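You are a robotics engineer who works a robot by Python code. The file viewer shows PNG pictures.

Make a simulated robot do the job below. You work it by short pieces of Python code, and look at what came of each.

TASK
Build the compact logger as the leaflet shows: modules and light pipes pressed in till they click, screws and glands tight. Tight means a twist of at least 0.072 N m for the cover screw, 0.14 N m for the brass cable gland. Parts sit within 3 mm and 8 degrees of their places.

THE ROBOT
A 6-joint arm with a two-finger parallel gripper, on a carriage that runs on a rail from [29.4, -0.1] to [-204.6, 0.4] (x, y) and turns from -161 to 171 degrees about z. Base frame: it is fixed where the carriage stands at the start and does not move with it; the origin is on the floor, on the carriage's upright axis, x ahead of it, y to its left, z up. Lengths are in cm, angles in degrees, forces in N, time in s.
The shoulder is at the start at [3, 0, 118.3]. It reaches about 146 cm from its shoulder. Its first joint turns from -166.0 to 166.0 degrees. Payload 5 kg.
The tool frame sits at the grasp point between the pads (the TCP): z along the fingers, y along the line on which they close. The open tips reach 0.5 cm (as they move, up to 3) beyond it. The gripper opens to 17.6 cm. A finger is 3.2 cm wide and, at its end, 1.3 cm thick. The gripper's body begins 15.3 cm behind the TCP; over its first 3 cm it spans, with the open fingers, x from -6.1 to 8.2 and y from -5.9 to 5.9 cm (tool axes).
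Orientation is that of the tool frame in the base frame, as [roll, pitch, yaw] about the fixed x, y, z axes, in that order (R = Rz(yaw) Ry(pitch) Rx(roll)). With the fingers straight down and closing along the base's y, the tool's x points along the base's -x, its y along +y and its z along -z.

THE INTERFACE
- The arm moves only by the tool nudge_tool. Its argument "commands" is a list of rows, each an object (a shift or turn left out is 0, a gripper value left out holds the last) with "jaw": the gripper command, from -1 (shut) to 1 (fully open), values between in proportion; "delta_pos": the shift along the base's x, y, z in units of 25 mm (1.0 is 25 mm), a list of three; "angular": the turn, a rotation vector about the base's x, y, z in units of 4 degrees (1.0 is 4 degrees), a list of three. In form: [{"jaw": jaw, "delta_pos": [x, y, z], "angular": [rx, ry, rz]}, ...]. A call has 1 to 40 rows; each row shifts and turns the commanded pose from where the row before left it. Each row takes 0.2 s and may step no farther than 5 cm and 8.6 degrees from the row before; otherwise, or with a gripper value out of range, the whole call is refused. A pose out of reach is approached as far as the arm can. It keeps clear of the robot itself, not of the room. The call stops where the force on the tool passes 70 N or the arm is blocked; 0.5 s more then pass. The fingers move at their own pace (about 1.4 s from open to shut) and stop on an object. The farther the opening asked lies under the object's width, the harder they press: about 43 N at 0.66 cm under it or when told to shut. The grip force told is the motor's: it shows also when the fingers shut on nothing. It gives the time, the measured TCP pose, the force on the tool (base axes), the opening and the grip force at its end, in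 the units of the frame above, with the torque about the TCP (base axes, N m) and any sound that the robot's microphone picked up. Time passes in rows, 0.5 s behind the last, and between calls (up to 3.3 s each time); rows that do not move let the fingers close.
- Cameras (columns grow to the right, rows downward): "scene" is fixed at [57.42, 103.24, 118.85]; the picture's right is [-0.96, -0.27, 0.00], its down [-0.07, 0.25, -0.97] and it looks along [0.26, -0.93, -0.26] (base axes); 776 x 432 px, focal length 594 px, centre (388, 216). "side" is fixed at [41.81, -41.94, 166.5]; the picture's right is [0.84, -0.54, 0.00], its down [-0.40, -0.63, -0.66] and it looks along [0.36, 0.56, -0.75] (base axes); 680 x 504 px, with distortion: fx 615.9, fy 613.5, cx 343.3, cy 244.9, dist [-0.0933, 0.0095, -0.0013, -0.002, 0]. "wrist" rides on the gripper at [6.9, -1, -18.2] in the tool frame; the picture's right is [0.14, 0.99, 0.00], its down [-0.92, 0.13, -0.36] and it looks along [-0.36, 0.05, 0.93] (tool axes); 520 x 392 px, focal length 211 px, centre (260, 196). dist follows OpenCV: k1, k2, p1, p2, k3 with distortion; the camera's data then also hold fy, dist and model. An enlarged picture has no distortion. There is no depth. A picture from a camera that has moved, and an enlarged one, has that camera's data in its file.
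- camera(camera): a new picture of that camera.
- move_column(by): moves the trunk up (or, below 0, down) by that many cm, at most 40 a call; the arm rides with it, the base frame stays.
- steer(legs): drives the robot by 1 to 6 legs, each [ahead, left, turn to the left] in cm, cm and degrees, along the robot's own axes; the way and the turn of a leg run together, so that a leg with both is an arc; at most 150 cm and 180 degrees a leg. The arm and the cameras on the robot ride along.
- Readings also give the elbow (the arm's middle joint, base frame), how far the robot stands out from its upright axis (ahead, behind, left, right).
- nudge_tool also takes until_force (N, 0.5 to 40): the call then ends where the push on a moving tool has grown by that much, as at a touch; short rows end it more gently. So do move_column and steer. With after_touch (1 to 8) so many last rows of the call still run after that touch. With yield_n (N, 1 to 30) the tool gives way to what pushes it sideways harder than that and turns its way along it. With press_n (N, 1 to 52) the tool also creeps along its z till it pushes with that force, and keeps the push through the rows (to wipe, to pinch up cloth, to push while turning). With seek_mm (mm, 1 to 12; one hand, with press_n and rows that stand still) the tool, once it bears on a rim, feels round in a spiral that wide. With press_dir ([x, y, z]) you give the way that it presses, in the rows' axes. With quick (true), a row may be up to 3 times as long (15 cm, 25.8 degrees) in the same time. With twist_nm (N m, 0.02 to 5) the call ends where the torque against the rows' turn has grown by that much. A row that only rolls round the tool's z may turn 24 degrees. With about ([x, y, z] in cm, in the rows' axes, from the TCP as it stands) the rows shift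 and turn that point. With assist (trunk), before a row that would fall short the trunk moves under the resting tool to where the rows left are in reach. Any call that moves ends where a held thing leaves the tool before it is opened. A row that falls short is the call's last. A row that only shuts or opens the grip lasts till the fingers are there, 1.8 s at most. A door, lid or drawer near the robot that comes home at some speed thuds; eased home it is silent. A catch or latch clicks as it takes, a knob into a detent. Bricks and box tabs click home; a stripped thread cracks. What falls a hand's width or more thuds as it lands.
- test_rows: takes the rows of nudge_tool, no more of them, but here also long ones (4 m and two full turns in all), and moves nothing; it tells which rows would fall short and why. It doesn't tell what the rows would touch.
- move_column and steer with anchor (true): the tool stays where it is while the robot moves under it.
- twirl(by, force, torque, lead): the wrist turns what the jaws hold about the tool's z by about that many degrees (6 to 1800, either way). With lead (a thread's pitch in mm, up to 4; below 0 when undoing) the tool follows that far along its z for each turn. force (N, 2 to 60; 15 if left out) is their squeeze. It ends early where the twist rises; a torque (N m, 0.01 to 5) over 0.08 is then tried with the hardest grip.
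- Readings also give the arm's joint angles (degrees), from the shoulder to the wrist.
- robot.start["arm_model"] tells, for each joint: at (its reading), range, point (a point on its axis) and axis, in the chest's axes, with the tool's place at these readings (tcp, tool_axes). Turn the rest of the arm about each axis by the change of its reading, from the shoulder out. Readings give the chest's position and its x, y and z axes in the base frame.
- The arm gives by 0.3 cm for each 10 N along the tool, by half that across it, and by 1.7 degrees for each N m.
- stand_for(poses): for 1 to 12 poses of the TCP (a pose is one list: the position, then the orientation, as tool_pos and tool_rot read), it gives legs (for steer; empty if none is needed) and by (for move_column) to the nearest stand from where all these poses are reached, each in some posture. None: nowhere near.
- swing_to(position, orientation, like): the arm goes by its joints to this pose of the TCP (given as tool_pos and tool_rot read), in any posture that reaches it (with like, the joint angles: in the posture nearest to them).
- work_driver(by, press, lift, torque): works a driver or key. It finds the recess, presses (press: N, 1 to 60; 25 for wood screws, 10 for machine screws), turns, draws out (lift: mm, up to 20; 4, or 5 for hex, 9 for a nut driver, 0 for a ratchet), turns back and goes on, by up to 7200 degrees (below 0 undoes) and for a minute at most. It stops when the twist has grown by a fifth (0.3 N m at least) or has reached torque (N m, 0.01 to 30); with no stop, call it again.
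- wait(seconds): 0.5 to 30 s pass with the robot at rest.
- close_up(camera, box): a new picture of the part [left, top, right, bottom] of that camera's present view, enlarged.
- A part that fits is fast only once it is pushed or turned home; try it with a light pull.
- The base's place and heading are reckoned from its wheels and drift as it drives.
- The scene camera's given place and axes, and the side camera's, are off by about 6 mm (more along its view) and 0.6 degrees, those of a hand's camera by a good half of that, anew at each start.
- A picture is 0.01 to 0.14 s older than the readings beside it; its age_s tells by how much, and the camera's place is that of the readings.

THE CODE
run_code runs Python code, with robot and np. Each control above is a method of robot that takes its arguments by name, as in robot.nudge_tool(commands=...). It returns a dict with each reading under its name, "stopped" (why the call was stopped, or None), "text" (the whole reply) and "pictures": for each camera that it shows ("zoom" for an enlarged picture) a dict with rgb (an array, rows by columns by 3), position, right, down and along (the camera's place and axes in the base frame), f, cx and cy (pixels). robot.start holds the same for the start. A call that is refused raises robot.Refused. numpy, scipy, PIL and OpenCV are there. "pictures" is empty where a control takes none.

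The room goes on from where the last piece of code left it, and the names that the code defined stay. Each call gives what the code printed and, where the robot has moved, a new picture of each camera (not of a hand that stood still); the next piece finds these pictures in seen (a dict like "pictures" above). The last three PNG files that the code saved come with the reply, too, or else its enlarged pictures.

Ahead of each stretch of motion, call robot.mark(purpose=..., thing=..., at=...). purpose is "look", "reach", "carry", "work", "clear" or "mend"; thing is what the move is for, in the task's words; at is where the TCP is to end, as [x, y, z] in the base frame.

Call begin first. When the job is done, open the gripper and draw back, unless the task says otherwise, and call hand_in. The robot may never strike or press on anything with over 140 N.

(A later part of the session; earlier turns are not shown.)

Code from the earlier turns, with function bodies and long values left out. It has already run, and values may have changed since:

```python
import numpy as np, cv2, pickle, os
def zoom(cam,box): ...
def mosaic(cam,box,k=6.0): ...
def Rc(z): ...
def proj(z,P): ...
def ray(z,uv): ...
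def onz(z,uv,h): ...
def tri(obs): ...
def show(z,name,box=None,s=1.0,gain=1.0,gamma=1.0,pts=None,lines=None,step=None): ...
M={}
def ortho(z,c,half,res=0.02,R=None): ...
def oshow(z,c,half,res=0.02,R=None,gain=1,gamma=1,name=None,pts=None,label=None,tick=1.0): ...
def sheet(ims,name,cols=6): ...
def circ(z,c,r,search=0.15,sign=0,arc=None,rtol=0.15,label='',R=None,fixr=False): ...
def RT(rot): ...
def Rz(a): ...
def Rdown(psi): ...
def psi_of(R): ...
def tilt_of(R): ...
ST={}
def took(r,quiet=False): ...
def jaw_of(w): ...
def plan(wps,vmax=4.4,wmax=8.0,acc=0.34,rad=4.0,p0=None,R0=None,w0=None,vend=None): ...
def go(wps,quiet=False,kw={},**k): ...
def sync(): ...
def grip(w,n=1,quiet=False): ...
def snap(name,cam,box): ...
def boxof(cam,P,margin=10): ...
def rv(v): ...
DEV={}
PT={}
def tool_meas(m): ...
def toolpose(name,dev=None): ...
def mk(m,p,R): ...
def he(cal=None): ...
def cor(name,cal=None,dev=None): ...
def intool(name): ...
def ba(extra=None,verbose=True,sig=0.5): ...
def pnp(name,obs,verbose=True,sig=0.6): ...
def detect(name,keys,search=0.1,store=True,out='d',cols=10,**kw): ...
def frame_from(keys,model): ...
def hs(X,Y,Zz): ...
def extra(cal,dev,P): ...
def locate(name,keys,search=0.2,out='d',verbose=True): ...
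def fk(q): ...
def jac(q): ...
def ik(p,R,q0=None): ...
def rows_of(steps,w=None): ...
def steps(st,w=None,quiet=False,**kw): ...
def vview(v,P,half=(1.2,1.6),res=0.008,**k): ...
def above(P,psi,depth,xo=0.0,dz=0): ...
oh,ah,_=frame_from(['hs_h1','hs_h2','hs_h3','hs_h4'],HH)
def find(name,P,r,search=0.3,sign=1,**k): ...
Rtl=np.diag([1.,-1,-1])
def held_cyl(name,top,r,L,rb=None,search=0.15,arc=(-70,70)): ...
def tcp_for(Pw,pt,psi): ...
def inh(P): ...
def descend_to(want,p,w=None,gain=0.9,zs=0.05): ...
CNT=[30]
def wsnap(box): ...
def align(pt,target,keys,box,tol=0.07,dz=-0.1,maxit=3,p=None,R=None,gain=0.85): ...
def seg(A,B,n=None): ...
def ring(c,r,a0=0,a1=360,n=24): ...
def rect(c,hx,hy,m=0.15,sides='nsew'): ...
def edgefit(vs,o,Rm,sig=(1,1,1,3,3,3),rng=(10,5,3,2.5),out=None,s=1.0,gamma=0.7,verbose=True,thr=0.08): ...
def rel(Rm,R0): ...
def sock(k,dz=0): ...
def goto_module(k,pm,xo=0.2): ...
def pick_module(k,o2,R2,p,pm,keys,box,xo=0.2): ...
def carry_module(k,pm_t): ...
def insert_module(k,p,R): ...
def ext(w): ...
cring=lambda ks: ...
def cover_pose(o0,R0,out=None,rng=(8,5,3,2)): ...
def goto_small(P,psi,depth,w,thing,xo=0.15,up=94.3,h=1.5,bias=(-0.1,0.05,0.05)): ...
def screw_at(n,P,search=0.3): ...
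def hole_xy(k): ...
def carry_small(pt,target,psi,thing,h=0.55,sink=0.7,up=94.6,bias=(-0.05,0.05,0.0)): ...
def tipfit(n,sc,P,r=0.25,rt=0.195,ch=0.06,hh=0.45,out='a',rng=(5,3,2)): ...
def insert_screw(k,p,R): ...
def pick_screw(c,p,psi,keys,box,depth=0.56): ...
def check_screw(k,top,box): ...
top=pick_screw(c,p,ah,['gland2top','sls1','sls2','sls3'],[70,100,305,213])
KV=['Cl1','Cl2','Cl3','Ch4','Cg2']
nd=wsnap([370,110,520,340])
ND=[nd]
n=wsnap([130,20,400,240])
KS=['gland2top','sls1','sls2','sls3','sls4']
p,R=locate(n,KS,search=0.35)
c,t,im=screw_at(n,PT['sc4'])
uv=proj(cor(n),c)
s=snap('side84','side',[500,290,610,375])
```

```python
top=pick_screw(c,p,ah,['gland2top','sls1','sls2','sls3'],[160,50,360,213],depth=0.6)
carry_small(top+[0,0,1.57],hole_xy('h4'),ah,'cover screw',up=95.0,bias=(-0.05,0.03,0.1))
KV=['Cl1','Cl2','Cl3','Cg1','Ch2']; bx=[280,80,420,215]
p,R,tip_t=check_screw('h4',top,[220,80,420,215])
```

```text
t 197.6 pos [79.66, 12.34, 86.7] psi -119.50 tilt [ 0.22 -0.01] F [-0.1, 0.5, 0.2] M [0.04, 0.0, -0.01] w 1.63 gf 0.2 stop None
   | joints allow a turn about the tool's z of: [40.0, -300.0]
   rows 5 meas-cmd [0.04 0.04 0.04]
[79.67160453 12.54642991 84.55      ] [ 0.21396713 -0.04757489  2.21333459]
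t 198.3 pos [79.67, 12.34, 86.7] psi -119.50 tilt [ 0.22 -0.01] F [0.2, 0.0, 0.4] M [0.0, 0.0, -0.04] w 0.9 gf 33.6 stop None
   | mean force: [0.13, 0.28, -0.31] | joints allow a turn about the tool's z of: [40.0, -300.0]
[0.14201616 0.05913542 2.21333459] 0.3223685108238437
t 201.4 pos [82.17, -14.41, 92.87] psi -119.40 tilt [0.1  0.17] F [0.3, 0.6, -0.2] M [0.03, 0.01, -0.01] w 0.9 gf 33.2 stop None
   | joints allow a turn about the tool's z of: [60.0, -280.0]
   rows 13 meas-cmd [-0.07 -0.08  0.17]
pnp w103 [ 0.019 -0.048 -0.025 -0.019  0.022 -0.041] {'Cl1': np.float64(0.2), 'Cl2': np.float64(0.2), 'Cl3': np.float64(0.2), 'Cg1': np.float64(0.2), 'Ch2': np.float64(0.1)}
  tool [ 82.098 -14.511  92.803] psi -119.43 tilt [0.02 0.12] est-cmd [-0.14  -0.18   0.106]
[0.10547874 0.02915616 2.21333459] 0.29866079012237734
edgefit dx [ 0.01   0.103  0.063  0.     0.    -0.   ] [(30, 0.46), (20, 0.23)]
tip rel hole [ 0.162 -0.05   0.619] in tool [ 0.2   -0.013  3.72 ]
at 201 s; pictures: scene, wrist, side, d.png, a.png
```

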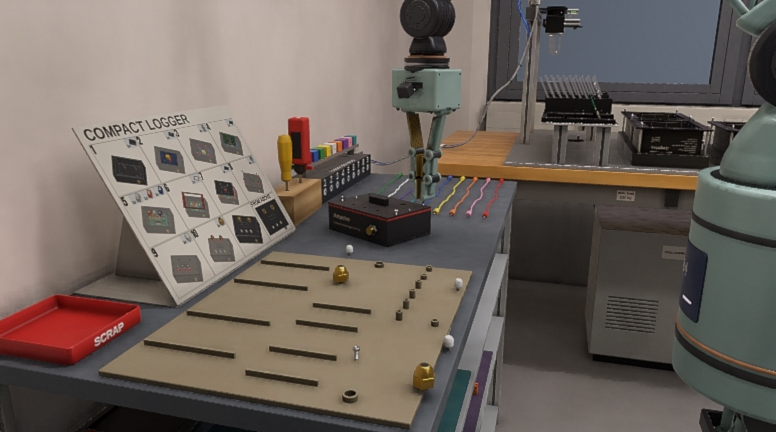

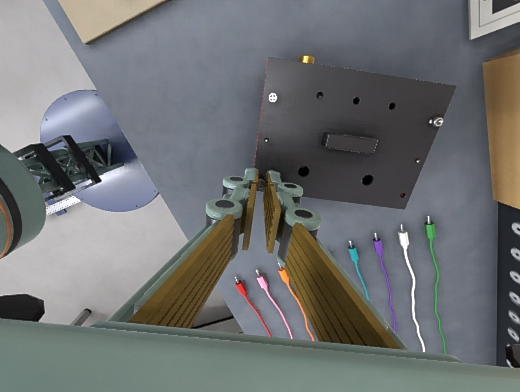

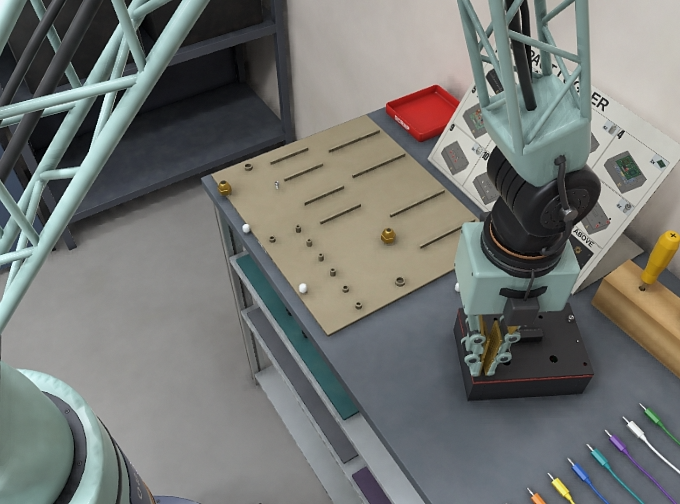

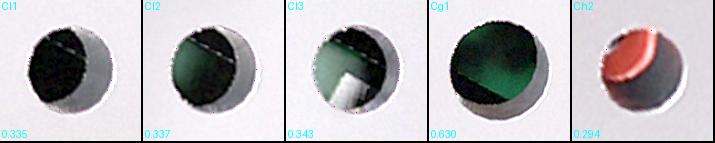

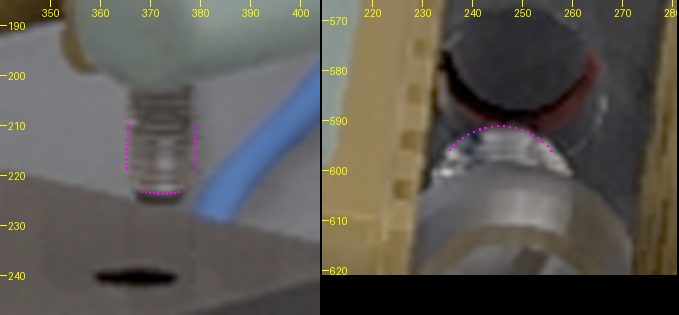

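```python
tip_t=tip_t+[-0.01,0.005,0.06]
def insert_screw(k,p,R):
    p,R,d=align(tip_t,hole_xy(k),KV,bx,p=p,R=R,maxit=1,tol=0.05,dz=-0.2,gain=0.6)
    if np.linalg.norm(d)>0.1: p,R,d=align(tip_t,hole_xy(k),KV,bx,p=p,R=R,maxit=1,tol=0.05,dz=-0.05,gain=0.55)
    assert np.linalg.norm(d)<0.1
    h=(p+R@tip_t-hole_xy(k))[2]; m=int(round((h+0.7+0.2)/0.09))
    r=steps([d*0.6+[0,0,-0.06]]+[[0,0,-0.09]]*(m-1),until_force=3)
    n=wsnap(bx); p,R=locate(n,KV,search=0.25,out=None,verbose=False)
    e=(p+R@tip_t-hole_xy(k))@Rz(ah); print('tip rel hole',e.round(3))
    n=wsnap([220,155,305,218])
    show(M[n],'a',[170,80,350,240],s=2,gamma=0.6)
    return p,R,e
p,R,e=insert_screw('h4',p,R)
```

```text
error [ 0.172 -0.045  0.   ] z above 0.56
  error [0.048 0.034 0.   ] z above 0.39
t 204.8 pos [82.35, -14.24, 91.64] psi -119.40 tilt [0.05 0.09] F [-0.5, -0.1, 0.1] M [0.0, 0.01, 0.02] w 0.9 gf 33.1 stop stopped in row 12: the force on the tool changed by as much as was asked; the commanded pose now lies on the row's line, as far along as the tool got
   | joints allow a turn about the tool's z of: [60.0, -280.0] | stopped in row 12: the force on the tool changed by as much as was asked; the commanded pose now lies on the row's line, as far along as the tool got
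   meas-cmd [ 0.04 -0.02  0.37]
tip rel hole [-0.131 -0.022 -0.598]
at 205 s; pictures: scene, wrist, side, a.png
```

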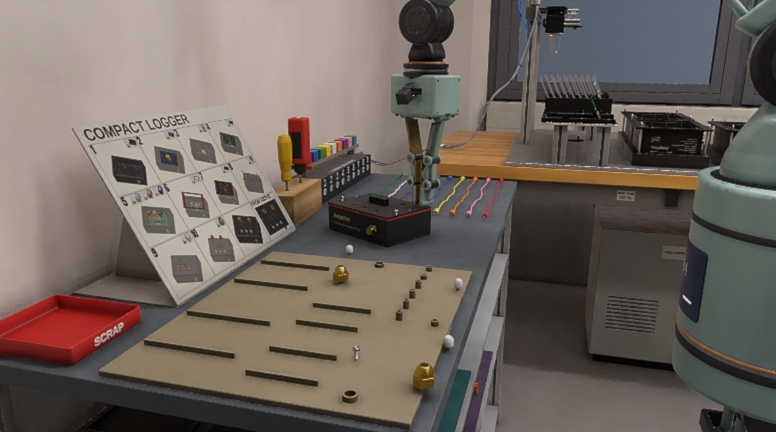

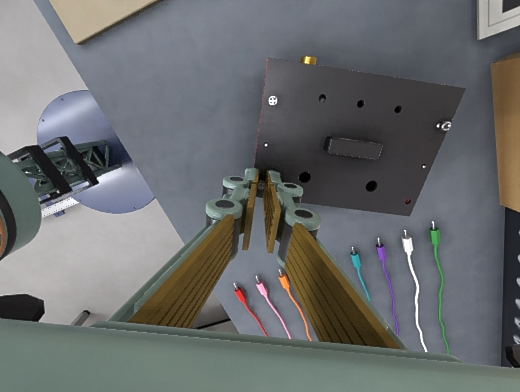

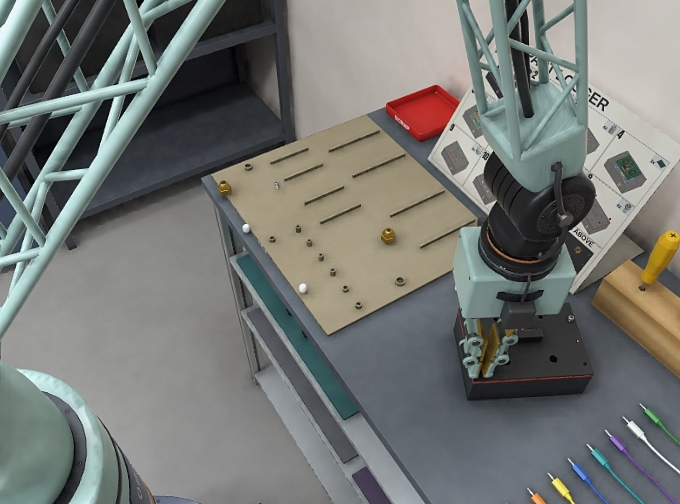

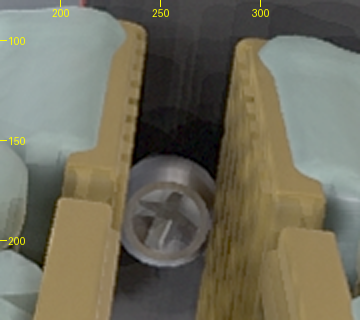

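```python
k='h4'
s=snap('scene85','scene',boxof('scene',[hole_xy(k)+[0,0,1]],30)); uv2=proj(cor('scene85'),PT['C'+k])
s2=snap('side85','side',boxof('side',[hole_xy(k)+[0,0,1]],30)); uv=proj(cor('side85'),PT['C'+k])
top2,rr,im2=circ(intool('w%d'%CNT[0]),top,0.32,0.15,1,rtol=0.04,R=Rtl); print(top2, ((p+R@top2-hole_xy(k))@Rz(ah)).round(3))
sheet([show(s,None,[uv2[0]-70,uv2[1]-70,uv2[0]+70,uv2[1]+30],s=4,gamma=0.6,pts=[uv2]),show(s2,None,[uv[0]-70,uv[1]-70,uv[0]+70,uv[1]+30],s=4,gamma=0.6,pts=[uv])],'a',2)
```

```text
[ 0.05773055 -0.03239303  2.21333459] [ 0.003 -0.047  0.969]
at 205 s; pictures: a.png
```

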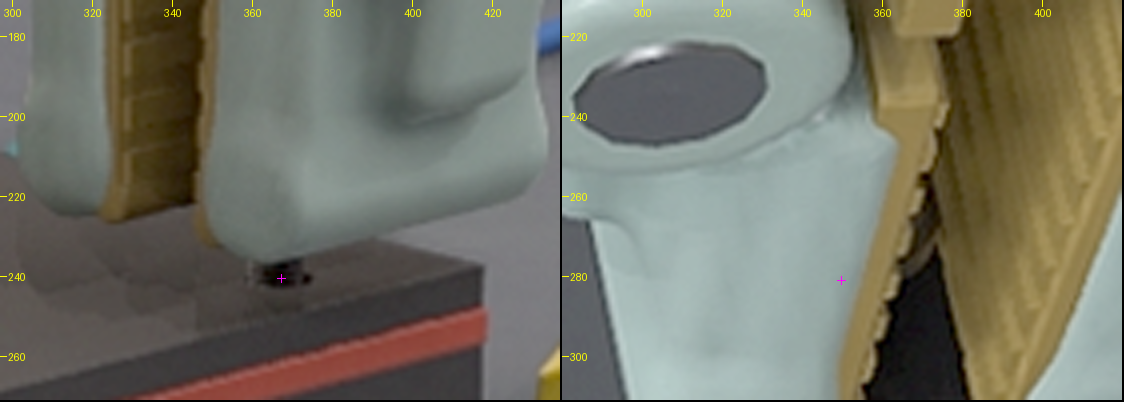

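```python
robot.mark(purpose='clear',thing='cover screw',at=(ST['cp']+[0,0,3]).round(1).tolist())
grip(1.6,quiet=True)
goto_small(PT['sc1'],ah,0.58,1.9,'cover screw',up=95.0,bias=(-0.1,0.0,0.1))
n=wsnap([60,40,330,290])
KS=['gland1top','slg2','slp3','sls4']
p,R=locate(n,KS,search=0.35)
c,t,im=screw_at(n,PT['sc1']); print(c,t)
uv=proj(cor(n),c)
s=snap('side86','side',[445,300,560,390])
sheet([show(M[n],None,[uv[0]-200,uv[1]-200,uv[0]+200,uv[1]+100],s=1.4,gamma=0.8,pts=[uv]),show(s,None,[60,60,360,500],s=1,gamma=0.6)],'a',2)
```

```text
t 209.6 pos [78.64, 40.53, 88.15] psi -118.90 tilt [-0.1  -0.18] F [0.9, -0.1, 0.6] M [-0.06, 0.06, 0.0] w 1.86 gf 0.0 stop None
   | joints allow a turn about the tool's z of: [10.0, -320.0]
   rows 18 meas-cmd [ 0.27 -0.03  0.18]
pnp w107 [-0.131 -0.05   0.032  0.033  0.012  0.005] {'gland1top': np.float64(0.3), 'slg2': np.float64(0.2), 'slp3': np.float64(1.1), 'sls4': np.float64(0.6)}
  tool [78.441 40.49  88.159] psi -119.02 tilt [-0.13 -0.21] est-cmd [ 0.074 -0.075  0.193]
[78.37182627 40.81045518 84.55      ] [ 0.26219657 -0.21505699  3.60844331]
at 210 s; pictures: scene, wrist, side, d.png, a.png
```

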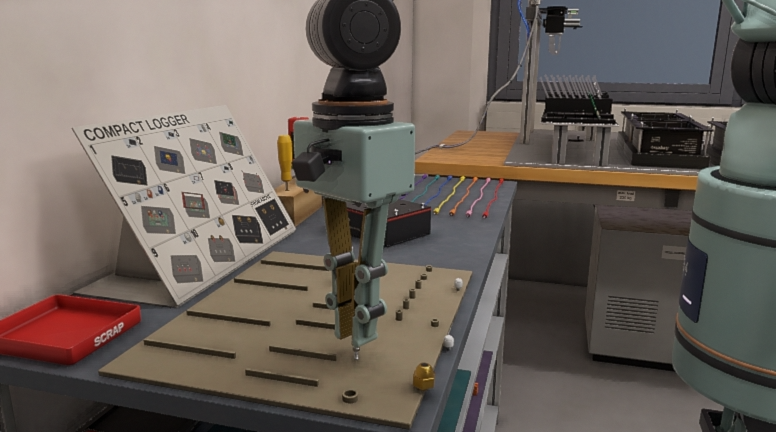

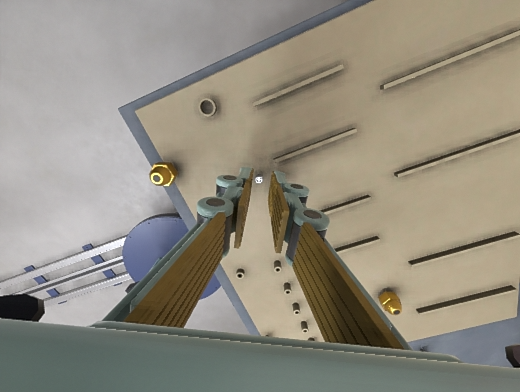

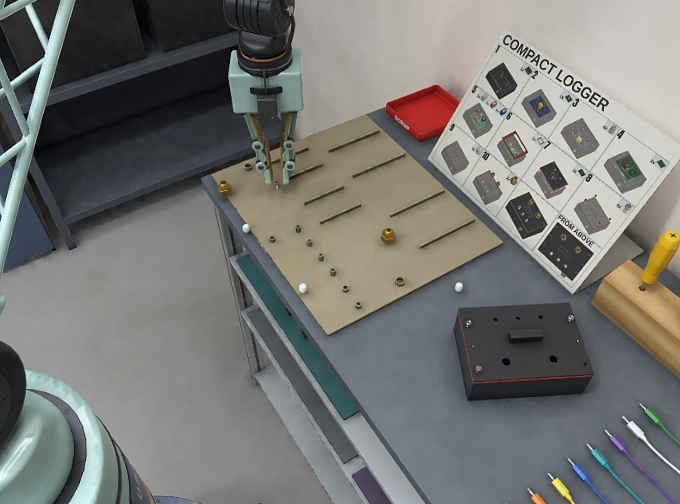

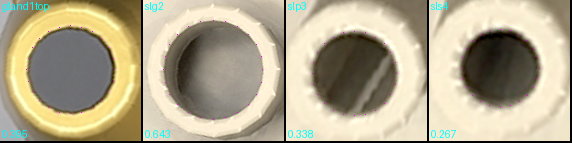

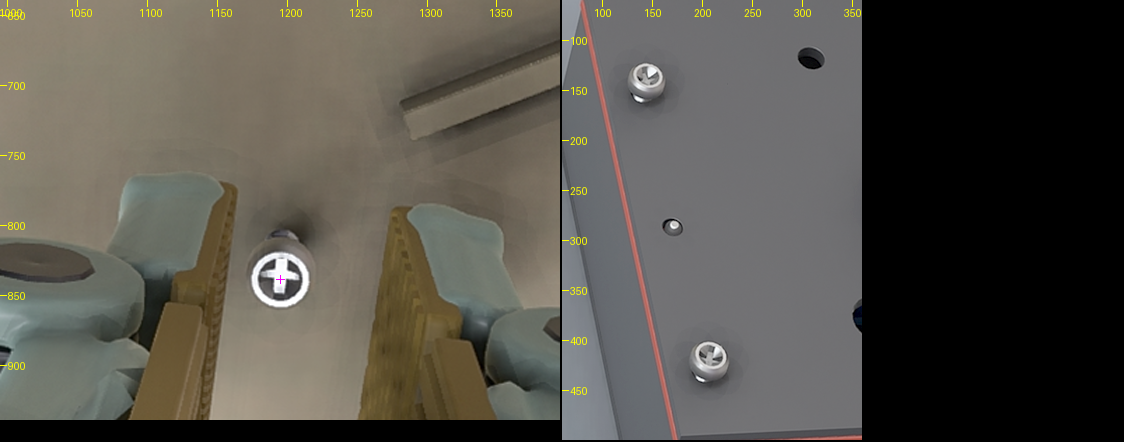

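```python
top=pick_screw(c,p,ah,['gland1top','slg2','slp3'],[140,80,305,290],depth=0.62)
carry_small(top+[0,0,1.57],hole_xy('h2'),ah,'cover screw',up=95.5,bias=(-0.05,0.05,0.05))
KV=['Cl1','Cl2','Cl3','Cg2']; bx=[130,70,260,190]
p,R,tip_t=check_screw('h2',top,[130,70,305,215])
nd=wsnap([370,30,520,300]); DEV[nd]=DEV['w%d'%(CNT[0]-1)].copy(); ND.append(nd)
```

```text
t 211.3 pos [78.46, 40.49, 86.46] psi -118.90 tilt [-0.1  -0.18] F [1.0, -0.8, -0.3] M [0.03, 0.01, 0.02] w 1.7 gf 0.2 stop None
   | joints allow a turn about the tool's z of: [10.0, -320.0]
   rows 5 meas-cmd [ 0.2  -0.17  0.01]
[78.37249822 40.8114862  84.55      ] [ 0.28065289 -0.02359021  1.93469124]
t 211.9 pos [78.46, 40.49, 86.46] psi -118.90 tilt [-0.1  -0.18] F [0.1, 0.2, -0.2] M [0.03, 0.01, -0.02] w 0.9 gf 30.9 stop None
   | mean force: [-0.04, -0.05, -0.07] | joints allow a turn about the tool's z of: [10.0, -320.0]
[0.27980609 0.03164259 1.93469124] 0.2847449286185261
t 216.9 pos [96.51, -22.39, 92.55] psi -118.90 tilt [-0.1  -0.18] F [-0.3, -0.1, -0.3] M [0.01, 0.01, -0.01] w 0.9 gf 30.0 stop None
   | joints allow a turn about the tool's z of: [70.0, -270.0]
   rows 22 meas-cmd [ 0.16 -0.02  0.08]
pnp w110 [-0.001  0.    -0.031 -0.011 -0.025  0.002] {'Cl1': np.float64(0.1), 'Cl2': np.float64(0.1), 'Cg2': np.float64(0.2)}
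  tool [ 96.471 -22.425  92.496] psi -118.99 tilt [-0.16 -0.22] est-cmd [ 0.121 -0.059  0.028]
[0.3231926  0.03060165 1.93469124] 0.31011434729605886
edgefit dx [-0.049 -0.007 -0.023  0.    -0.    -0.   ] [(30, 0.23), (20, 0.01)]
tip rel hole [0.016 0.16  0.503] in tool [ 0.293 -0.009  3.528]
at 217 s; pictures: scene, wrist, side, d.png, a.png
```

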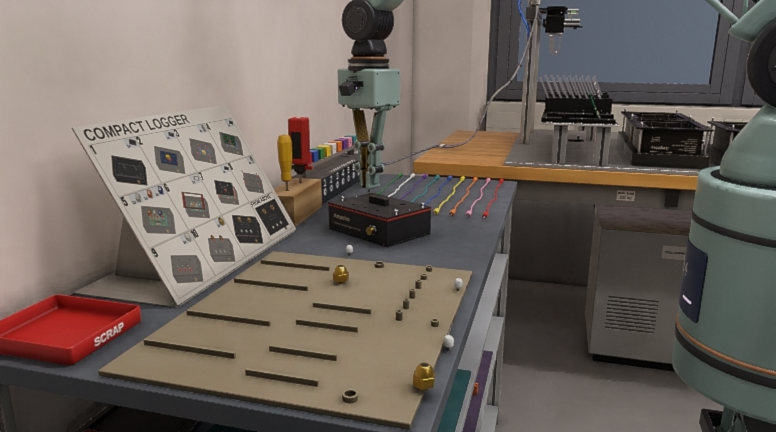

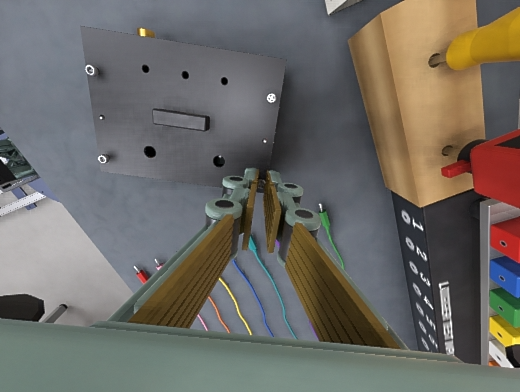

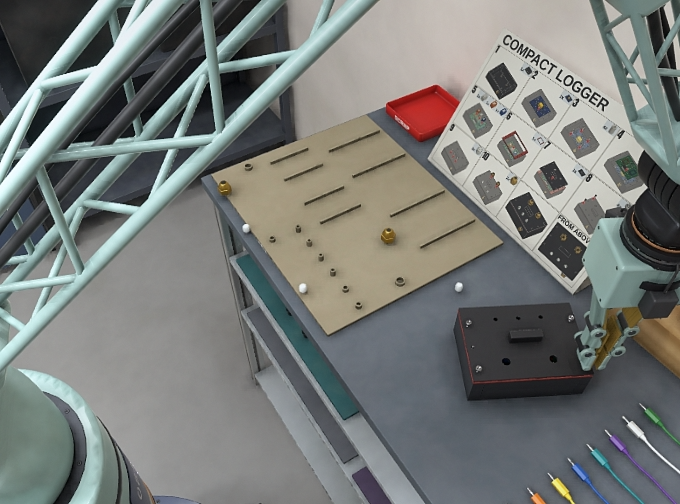

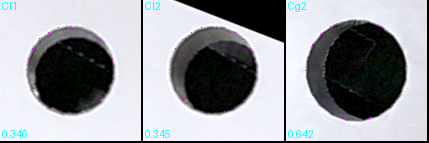

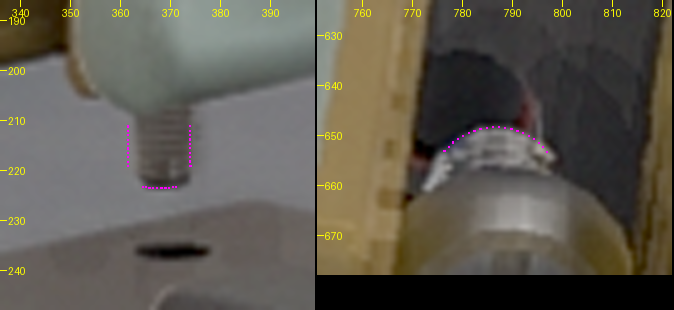

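```python
tip_t=tip_t+[-0.02,0,0]
KV=['Cl1','Cl2','Cl3','Cg2','Cg1']; bx=[125,50,260,190]
p,R,e=insert_screw('h2',p,R)
s=snap('scene87','scene',[255,105,345,205])
sheet([show(M[ND[0]],None,s=0.65,gamma=0.8),show(M[ND[1]],None,s=0.55,gamma=0.8),show(s,None,[150,0,480,620],s=1.45,gamma=0.8)],'b',3)
```

```text
error [0.036 0.16  0.   ] z above 0.5
  error [-0.031  0.085  0.   ] z above 0.23
t 220.9 pos [96.47, -22.36, 91.2] psi -118.90 tilt [-0.06 -0.31] F [0.6, -1.2, 0.7] M [-0.04, -0.02, -0.04] w 0.9 gf 30.1 stop stopped in row 13: the force on the tool changed by as much as was asked; the commanded pose now lies on the row's line, as far along as the tool got
   | joints allow a turn about the tool's z of: [70.0, -270.0] | stopped in row 13: the force on the tool changed by as much as was asked; the commanded pose now lies on the row's line, as far along as the tool got
   meas-cmd [ 0.25 -0.07  0.07]
tip rel hole [ 0.027 -0.03  -0.816]
at 221 s; pictures: scene, wrist, side, a.png, b.png
```

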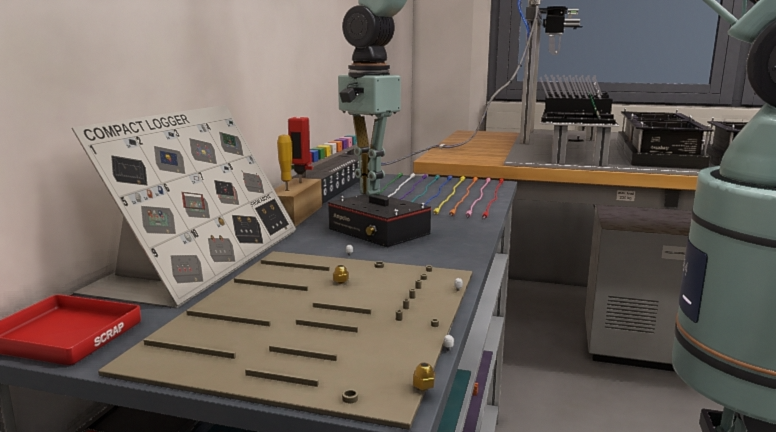

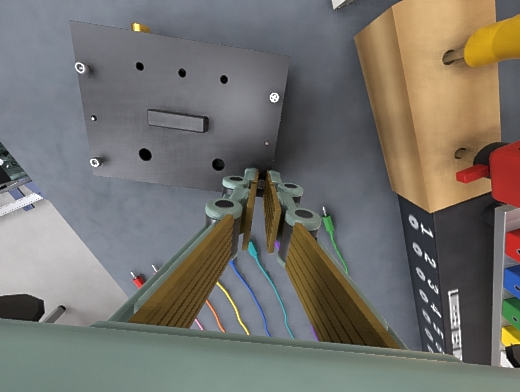

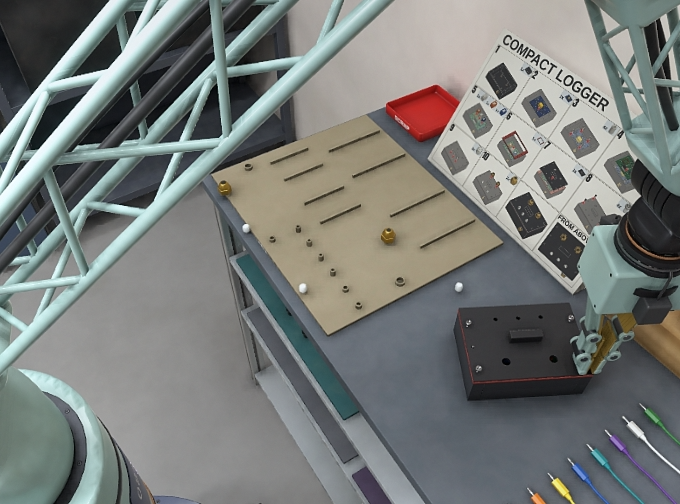

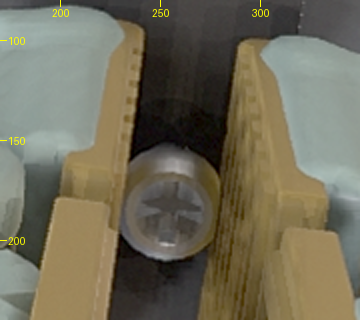

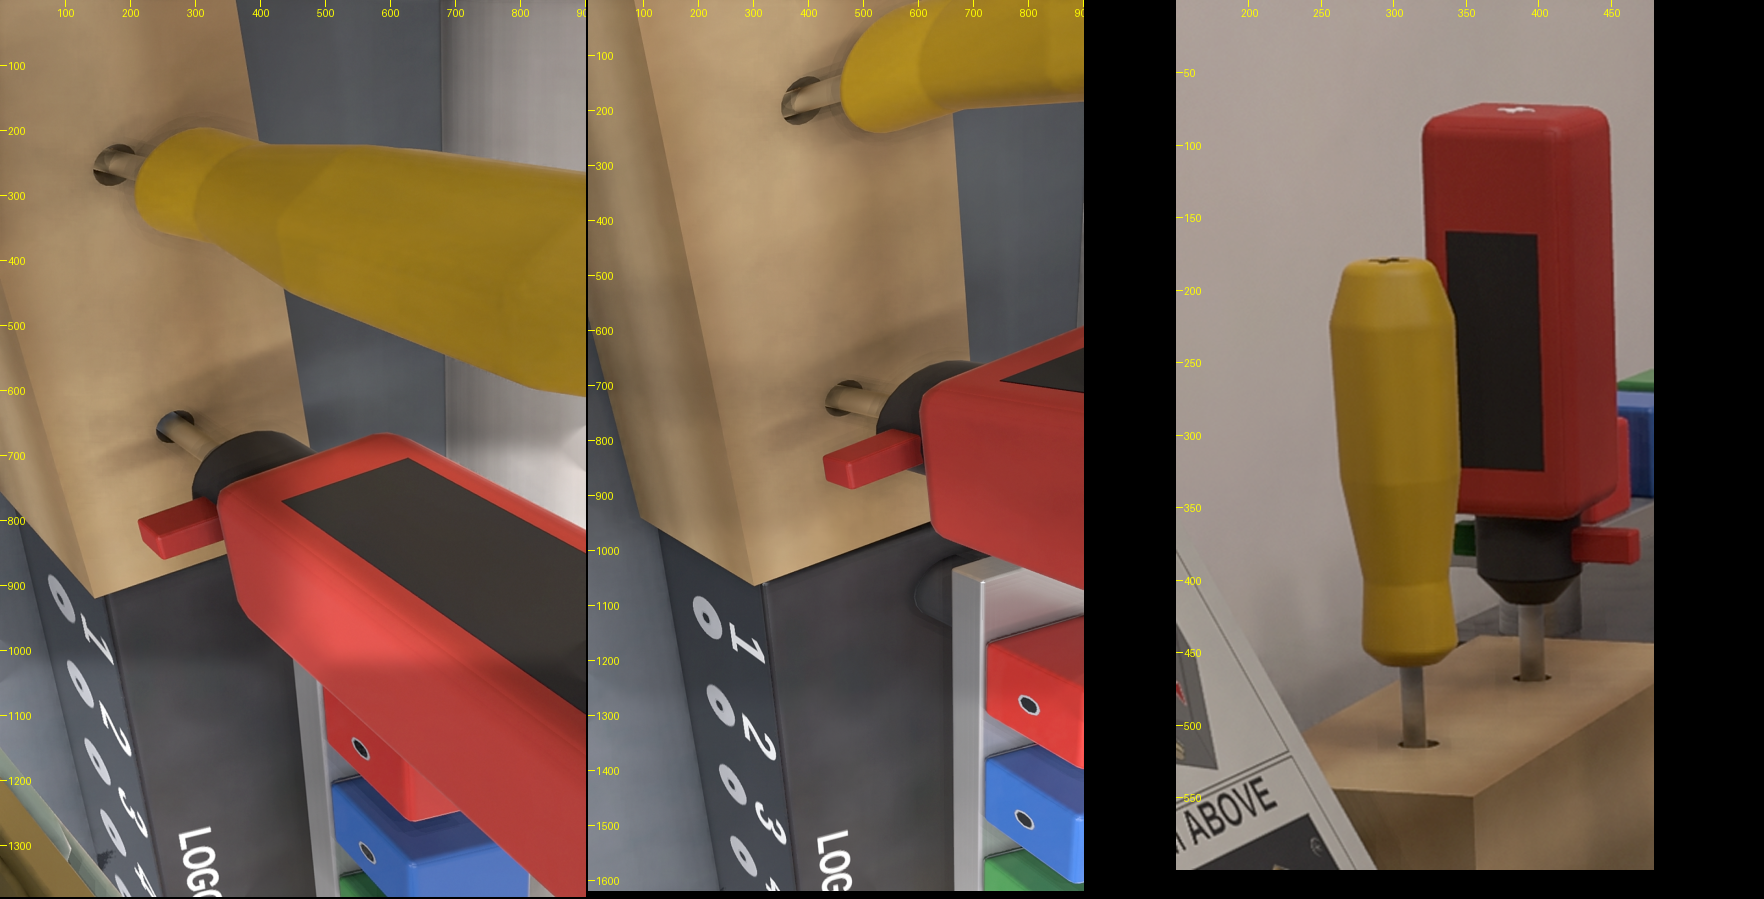

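```python
z1,z2,z3=cor(ND[0]),cor(ND[1]),cor('scene87')
Ph,e=tri([(z1,(269,657)),(z2,(465,724)),(z3,(395.5,467.6))]); print('hole',Ph.round(2),np.round(e,3))
Pp,e=tri([(z1,(435,771)),(z2,(751,693)),(z3,(403.8,324.8))]); print('pad corner',Pp.round(2),np.round(e,3))
Py,e=tri([(z1,(175,253)),(z2,(388,182)),(z3,(316.5,513)),(cor('side0'),(2745,1148))]); print('yellow hole',Py.round(2),np.round(e,3))
Rv=np.stack([[-1,0,0],[0,0,1],[0,1,0]],1).astype(float)
Rx=np.stack([[0,-1,0],[0,0,1],[-1,0,0]],1).astype(float)
c0=np.r_[Ph[:2],98.0]
ims=[oshow(z3,np.r_[Ph[0],Pp[1],98],(4,10),0.022,R=Rv,gamma=0.7,label='pad plane'),oshow(z3,c0,(4,10),0.022,R=Rv,gamma=0.7,label='axis plane'),oshow(z1,np.r_[Ph[0],Pp[1],98],(4,10),0.022,R=Rv,gamma=0.7),oshow(z1,c0-[1.8,0,0],(4,10),0.022,R=Rx,gamma=0.7),oshow(z2,c0-[1.8,0,0],(4,10),0.022,R=Rx,gamma=0.7)]
sheet(ims,'a',5)
```

```text
hole [115.04 -25.93  89.2 ] [0.006 0.007 0.013]
pad corner [113.53 -23.82  95.4 ] [0.024 0.011 0.015]
yellow hole [114.5  -17.43  89.2 ] [0.014 0.033 0.012 0.036]
at 221 s; pictures: a.png
```

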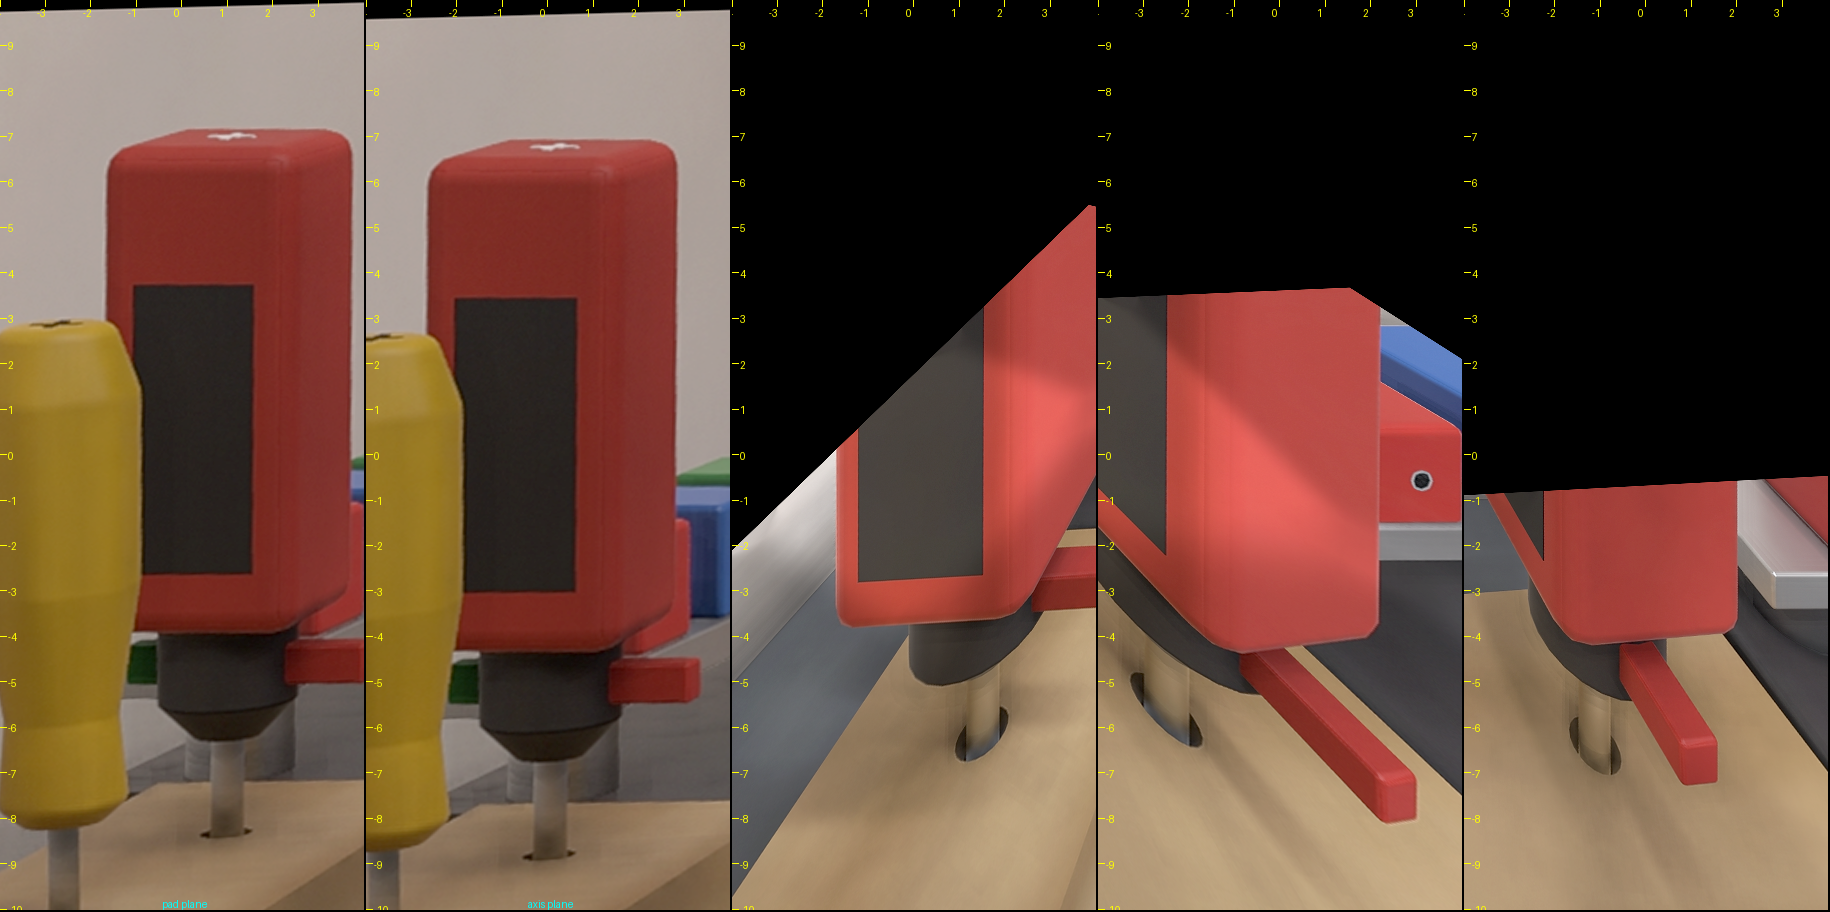

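```python
print('table back edge',onz(z1,(678/.65,200/.65),82.18),onz(z1,(680/.65,600/.65),82.18))
# where the wall meets the bench, in the side view
s=snap('side88','side',[560,150,680,300]); show(s,'a',s=0.7,gamma=0.7,pts=proj(cor('side88'),[[x,y,82.18] for x in (126,128,130,132) for y in (-10,-5,0,5)]))
DRV=np.array([114.9,-25.93,104.72]); pd=3.6
wp=[(np.r_[ST['cp'][:2],100.0],None,1.6),([108,-25,111.0],-40,5.3),(np.r_[DRV[:2],111.5],pd,5.3),(np.r_[DRV[:2],108.8],None,5.3)]
rows=plan(wp,rad=[4,4,1.3],vend=0.5)[0]; print(len(rows),robot.test_rows(commands=rows)['text'])
```

```text
table back edge [136.35558661 -28.63120131  82.18      ] [137.89753519 -47.67338145  82.18      ]
21 every row is in reach
at 221 s; pictures: scene, wrist, side, a.png
```

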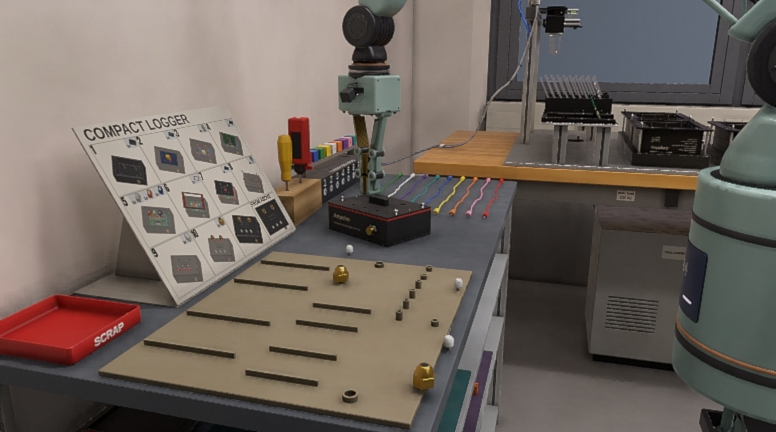

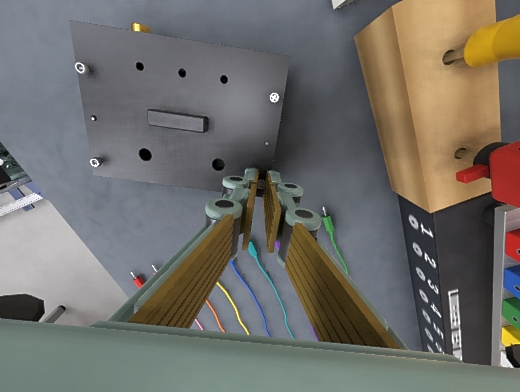

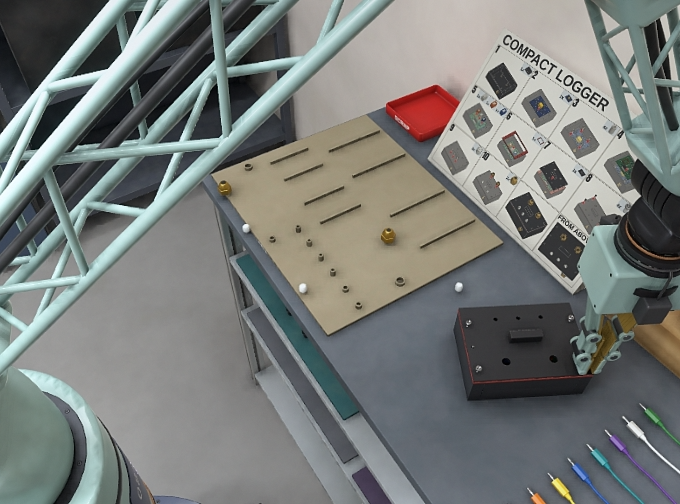

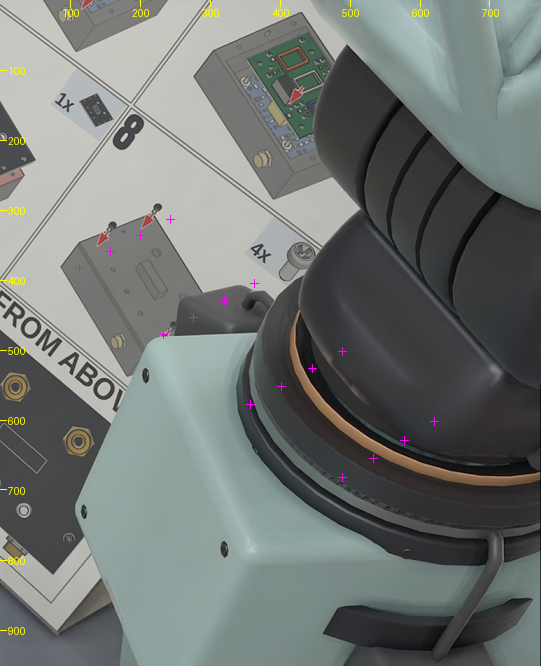

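```python
import os,glob
os.chdir('/workdir/runs/start0') if os.path.isdir('/workdir/runs/start0') else None
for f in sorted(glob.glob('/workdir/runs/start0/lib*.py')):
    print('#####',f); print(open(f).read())
```

```text
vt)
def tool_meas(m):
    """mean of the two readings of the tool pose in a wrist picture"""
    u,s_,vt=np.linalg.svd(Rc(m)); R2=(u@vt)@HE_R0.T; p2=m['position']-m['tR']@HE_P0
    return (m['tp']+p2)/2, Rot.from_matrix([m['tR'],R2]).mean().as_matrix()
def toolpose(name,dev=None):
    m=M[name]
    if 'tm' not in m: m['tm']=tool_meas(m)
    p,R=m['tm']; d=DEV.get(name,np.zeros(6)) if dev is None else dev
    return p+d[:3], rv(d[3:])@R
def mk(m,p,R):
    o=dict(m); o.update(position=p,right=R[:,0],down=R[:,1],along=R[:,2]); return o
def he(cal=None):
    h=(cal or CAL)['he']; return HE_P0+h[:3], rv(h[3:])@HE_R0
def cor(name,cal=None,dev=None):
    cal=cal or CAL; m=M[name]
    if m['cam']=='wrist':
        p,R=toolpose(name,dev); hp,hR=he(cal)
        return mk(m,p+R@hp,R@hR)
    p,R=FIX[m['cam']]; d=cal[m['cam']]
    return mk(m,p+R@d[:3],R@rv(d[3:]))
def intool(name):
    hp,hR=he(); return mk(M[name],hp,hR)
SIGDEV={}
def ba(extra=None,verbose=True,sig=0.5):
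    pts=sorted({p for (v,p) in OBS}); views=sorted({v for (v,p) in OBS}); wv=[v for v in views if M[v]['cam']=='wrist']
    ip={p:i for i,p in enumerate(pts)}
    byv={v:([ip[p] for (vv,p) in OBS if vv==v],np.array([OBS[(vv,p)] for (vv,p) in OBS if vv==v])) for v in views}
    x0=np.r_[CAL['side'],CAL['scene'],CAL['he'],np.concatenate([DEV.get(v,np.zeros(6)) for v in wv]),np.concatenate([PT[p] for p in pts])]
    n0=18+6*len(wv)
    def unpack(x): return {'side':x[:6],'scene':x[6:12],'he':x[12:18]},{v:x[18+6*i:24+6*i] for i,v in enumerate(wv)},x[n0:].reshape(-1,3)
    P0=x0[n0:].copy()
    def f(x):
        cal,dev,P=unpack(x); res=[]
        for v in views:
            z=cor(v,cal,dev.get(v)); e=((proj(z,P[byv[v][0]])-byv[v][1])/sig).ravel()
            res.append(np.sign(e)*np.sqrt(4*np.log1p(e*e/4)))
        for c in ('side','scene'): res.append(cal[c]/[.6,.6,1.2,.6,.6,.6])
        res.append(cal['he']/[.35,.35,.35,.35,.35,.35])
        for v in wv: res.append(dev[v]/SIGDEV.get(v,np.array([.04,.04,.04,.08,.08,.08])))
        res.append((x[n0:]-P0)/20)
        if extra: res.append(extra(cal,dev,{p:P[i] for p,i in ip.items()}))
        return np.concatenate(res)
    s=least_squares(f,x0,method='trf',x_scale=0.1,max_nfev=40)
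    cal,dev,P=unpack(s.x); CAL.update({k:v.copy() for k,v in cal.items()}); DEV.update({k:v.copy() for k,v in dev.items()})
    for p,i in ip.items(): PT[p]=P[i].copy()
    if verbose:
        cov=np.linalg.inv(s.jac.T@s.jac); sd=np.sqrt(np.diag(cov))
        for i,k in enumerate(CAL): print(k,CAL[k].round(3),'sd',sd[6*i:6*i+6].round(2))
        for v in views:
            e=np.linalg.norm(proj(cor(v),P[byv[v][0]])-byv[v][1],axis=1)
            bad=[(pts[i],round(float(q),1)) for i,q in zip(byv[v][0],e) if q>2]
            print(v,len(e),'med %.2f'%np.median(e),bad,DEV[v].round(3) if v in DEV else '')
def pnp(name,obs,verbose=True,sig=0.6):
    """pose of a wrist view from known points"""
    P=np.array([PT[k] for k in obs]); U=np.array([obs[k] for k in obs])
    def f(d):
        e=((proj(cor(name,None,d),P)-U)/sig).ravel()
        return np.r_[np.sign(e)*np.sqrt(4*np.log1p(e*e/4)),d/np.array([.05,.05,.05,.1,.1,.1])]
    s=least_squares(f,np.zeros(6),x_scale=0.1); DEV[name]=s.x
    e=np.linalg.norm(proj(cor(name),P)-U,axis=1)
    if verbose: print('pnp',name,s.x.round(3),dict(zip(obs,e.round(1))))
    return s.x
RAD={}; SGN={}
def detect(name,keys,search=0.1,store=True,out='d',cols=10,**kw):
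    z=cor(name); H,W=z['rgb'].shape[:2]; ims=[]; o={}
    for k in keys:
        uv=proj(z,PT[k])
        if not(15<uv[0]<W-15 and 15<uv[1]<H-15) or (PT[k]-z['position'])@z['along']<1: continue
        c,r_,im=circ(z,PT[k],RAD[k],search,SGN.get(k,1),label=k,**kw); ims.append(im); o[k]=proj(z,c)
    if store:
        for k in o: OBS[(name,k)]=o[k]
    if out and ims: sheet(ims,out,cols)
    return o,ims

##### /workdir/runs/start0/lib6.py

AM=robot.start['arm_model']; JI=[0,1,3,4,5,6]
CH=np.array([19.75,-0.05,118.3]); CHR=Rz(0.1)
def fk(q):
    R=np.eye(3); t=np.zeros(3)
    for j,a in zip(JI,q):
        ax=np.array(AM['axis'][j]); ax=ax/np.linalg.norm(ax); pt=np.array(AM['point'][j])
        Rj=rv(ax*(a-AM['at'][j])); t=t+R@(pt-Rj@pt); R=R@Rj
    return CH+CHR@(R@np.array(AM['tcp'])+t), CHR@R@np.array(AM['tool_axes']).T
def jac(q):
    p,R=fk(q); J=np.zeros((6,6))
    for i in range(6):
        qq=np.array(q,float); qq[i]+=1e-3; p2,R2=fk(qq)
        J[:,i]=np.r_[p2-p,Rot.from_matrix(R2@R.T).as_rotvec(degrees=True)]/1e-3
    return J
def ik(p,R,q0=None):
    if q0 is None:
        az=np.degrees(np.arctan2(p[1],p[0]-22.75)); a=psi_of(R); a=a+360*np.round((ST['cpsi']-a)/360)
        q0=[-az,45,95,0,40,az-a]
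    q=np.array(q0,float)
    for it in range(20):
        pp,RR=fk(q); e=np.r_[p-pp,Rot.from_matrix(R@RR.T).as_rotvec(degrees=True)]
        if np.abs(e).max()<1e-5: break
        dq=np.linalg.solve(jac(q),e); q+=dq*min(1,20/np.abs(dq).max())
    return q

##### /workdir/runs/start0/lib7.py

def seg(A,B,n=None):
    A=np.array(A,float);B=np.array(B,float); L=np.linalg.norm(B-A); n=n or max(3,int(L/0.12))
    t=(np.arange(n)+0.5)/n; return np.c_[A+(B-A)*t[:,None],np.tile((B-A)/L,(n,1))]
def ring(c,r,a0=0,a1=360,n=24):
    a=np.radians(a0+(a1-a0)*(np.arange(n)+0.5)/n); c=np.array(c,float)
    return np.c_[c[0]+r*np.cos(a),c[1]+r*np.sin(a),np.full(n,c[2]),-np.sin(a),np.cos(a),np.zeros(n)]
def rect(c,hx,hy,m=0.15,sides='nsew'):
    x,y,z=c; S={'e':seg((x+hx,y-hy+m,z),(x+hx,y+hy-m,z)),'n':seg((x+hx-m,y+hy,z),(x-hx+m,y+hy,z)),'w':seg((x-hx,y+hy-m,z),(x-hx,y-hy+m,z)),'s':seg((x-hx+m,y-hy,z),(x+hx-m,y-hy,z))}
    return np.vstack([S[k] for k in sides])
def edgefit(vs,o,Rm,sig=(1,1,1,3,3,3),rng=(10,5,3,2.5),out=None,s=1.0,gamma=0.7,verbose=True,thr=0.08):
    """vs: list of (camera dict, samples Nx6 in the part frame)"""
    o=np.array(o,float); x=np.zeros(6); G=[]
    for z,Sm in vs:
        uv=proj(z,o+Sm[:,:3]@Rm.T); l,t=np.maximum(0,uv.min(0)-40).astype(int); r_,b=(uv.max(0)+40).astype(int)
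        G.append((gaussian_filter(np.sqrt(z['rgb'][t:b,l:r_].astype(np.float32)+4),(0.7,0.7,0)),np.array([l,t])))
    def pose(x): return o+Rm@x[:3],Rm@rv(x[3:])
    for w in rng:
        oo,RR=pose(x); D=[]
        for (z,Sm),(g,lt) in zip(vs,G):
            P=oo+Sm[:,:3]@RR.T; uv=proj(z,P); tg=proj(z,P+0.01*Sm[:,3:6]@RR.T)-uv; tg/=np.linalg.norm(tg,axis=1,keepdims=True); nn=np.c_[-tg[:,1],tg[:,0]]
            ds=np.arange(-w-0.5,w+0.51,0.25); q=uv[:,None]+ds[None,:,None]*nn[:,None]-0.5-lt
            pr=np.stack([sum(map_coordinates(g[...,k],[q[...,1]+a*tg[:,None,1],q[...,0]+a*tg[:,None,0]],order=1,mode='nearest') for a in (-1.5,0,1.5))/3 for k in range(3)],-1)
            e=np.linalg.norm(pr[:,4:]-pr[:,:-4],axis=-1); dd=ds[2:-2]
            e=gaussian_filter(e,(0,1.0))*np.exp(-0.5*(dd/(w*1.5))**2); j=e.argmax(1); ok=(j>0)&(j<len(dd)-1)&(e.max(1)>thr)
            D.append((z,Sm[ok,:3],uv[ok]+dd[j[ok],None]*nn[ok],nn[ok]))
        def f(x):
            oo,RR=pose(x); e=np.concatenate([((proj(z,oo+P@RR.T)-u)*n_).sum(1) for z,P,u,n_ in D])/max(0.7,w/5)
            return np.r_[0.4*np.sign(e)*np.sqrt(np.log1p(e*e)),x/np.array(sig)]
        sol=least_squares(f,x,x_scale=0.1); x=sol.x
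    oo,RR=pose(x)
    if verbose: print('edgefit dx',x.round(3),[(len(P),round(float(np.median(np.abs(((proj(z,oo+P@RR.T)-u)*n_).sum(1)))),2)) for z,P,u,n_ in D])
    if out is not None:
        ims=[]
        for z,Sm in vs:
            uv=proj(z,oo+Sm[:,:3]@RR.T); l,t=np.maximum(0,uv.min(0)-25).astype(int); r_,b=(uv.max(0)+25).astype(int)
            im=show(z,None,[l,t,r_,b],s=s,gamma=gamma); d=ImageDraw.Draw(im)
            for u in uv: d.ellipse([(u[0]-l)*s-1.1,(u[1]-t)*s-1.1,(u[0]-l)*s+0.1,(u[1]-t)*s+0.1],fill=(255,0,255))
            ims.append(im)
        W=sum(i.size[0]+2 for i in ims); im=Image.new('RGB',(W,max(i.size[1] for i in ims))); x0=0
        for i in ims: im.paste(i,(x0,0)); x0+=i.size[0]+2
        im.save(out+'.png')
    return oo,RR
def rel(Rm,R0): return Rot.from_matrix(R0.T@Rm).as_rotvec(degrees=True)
at 221 s; pictures: none, as the robot has not moved
```

```python
robot.mark(purpose='clear',thing='cover screw',at=[96.2,-22.3,100.0])
grip(1.6)
robot.mark(purpose='reach',thing='electric driver',at=[114.9,-25.9,101.5])
go([(np.r_[ST['cp'][:2],100.0],None,1.6),([108,-25,111.0],-40,5.3),(np.r_[DRV[:2],111.5],pd,5.3),(np.r_[DRV[:2],108.8],None,5.3)],rad=[4,4,1.3],vend=0.5)
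n=wsnap([130,120,400,392])
show(M[n],'a',s=0.55,gamma=0.8)
print(n)
```

```text
t 221.6 pos [96.26, -22.18, 91.25] psi -118.90 tilt [-0.06 -0.31] F [0.4, -0.2, 0.6] M [-0.02, -0.03, 0.0] w 1.54 gf 0.0 stop None
   | mean force: [0.21, -0.64, -0.09] | joints allow a turn about the tool's z of: [70.0, -270.0]
t 226.3 pos [115.19, -25.94, 108.9] psi 3.50 tilt [-0.11  0.19] F [-0.6, 0.1, 0.3] M [0.01, 0.02, 0.0] w 5.26 gf 0.0 stop None
   | joints allow a turn about the tool's z of: [190.0, -150.0]
   rows 21 meas-cmd [ 0.29 -0.01  0.1 ]
w115
at 226 s; pictures: scene, wrist, side, a.png
```

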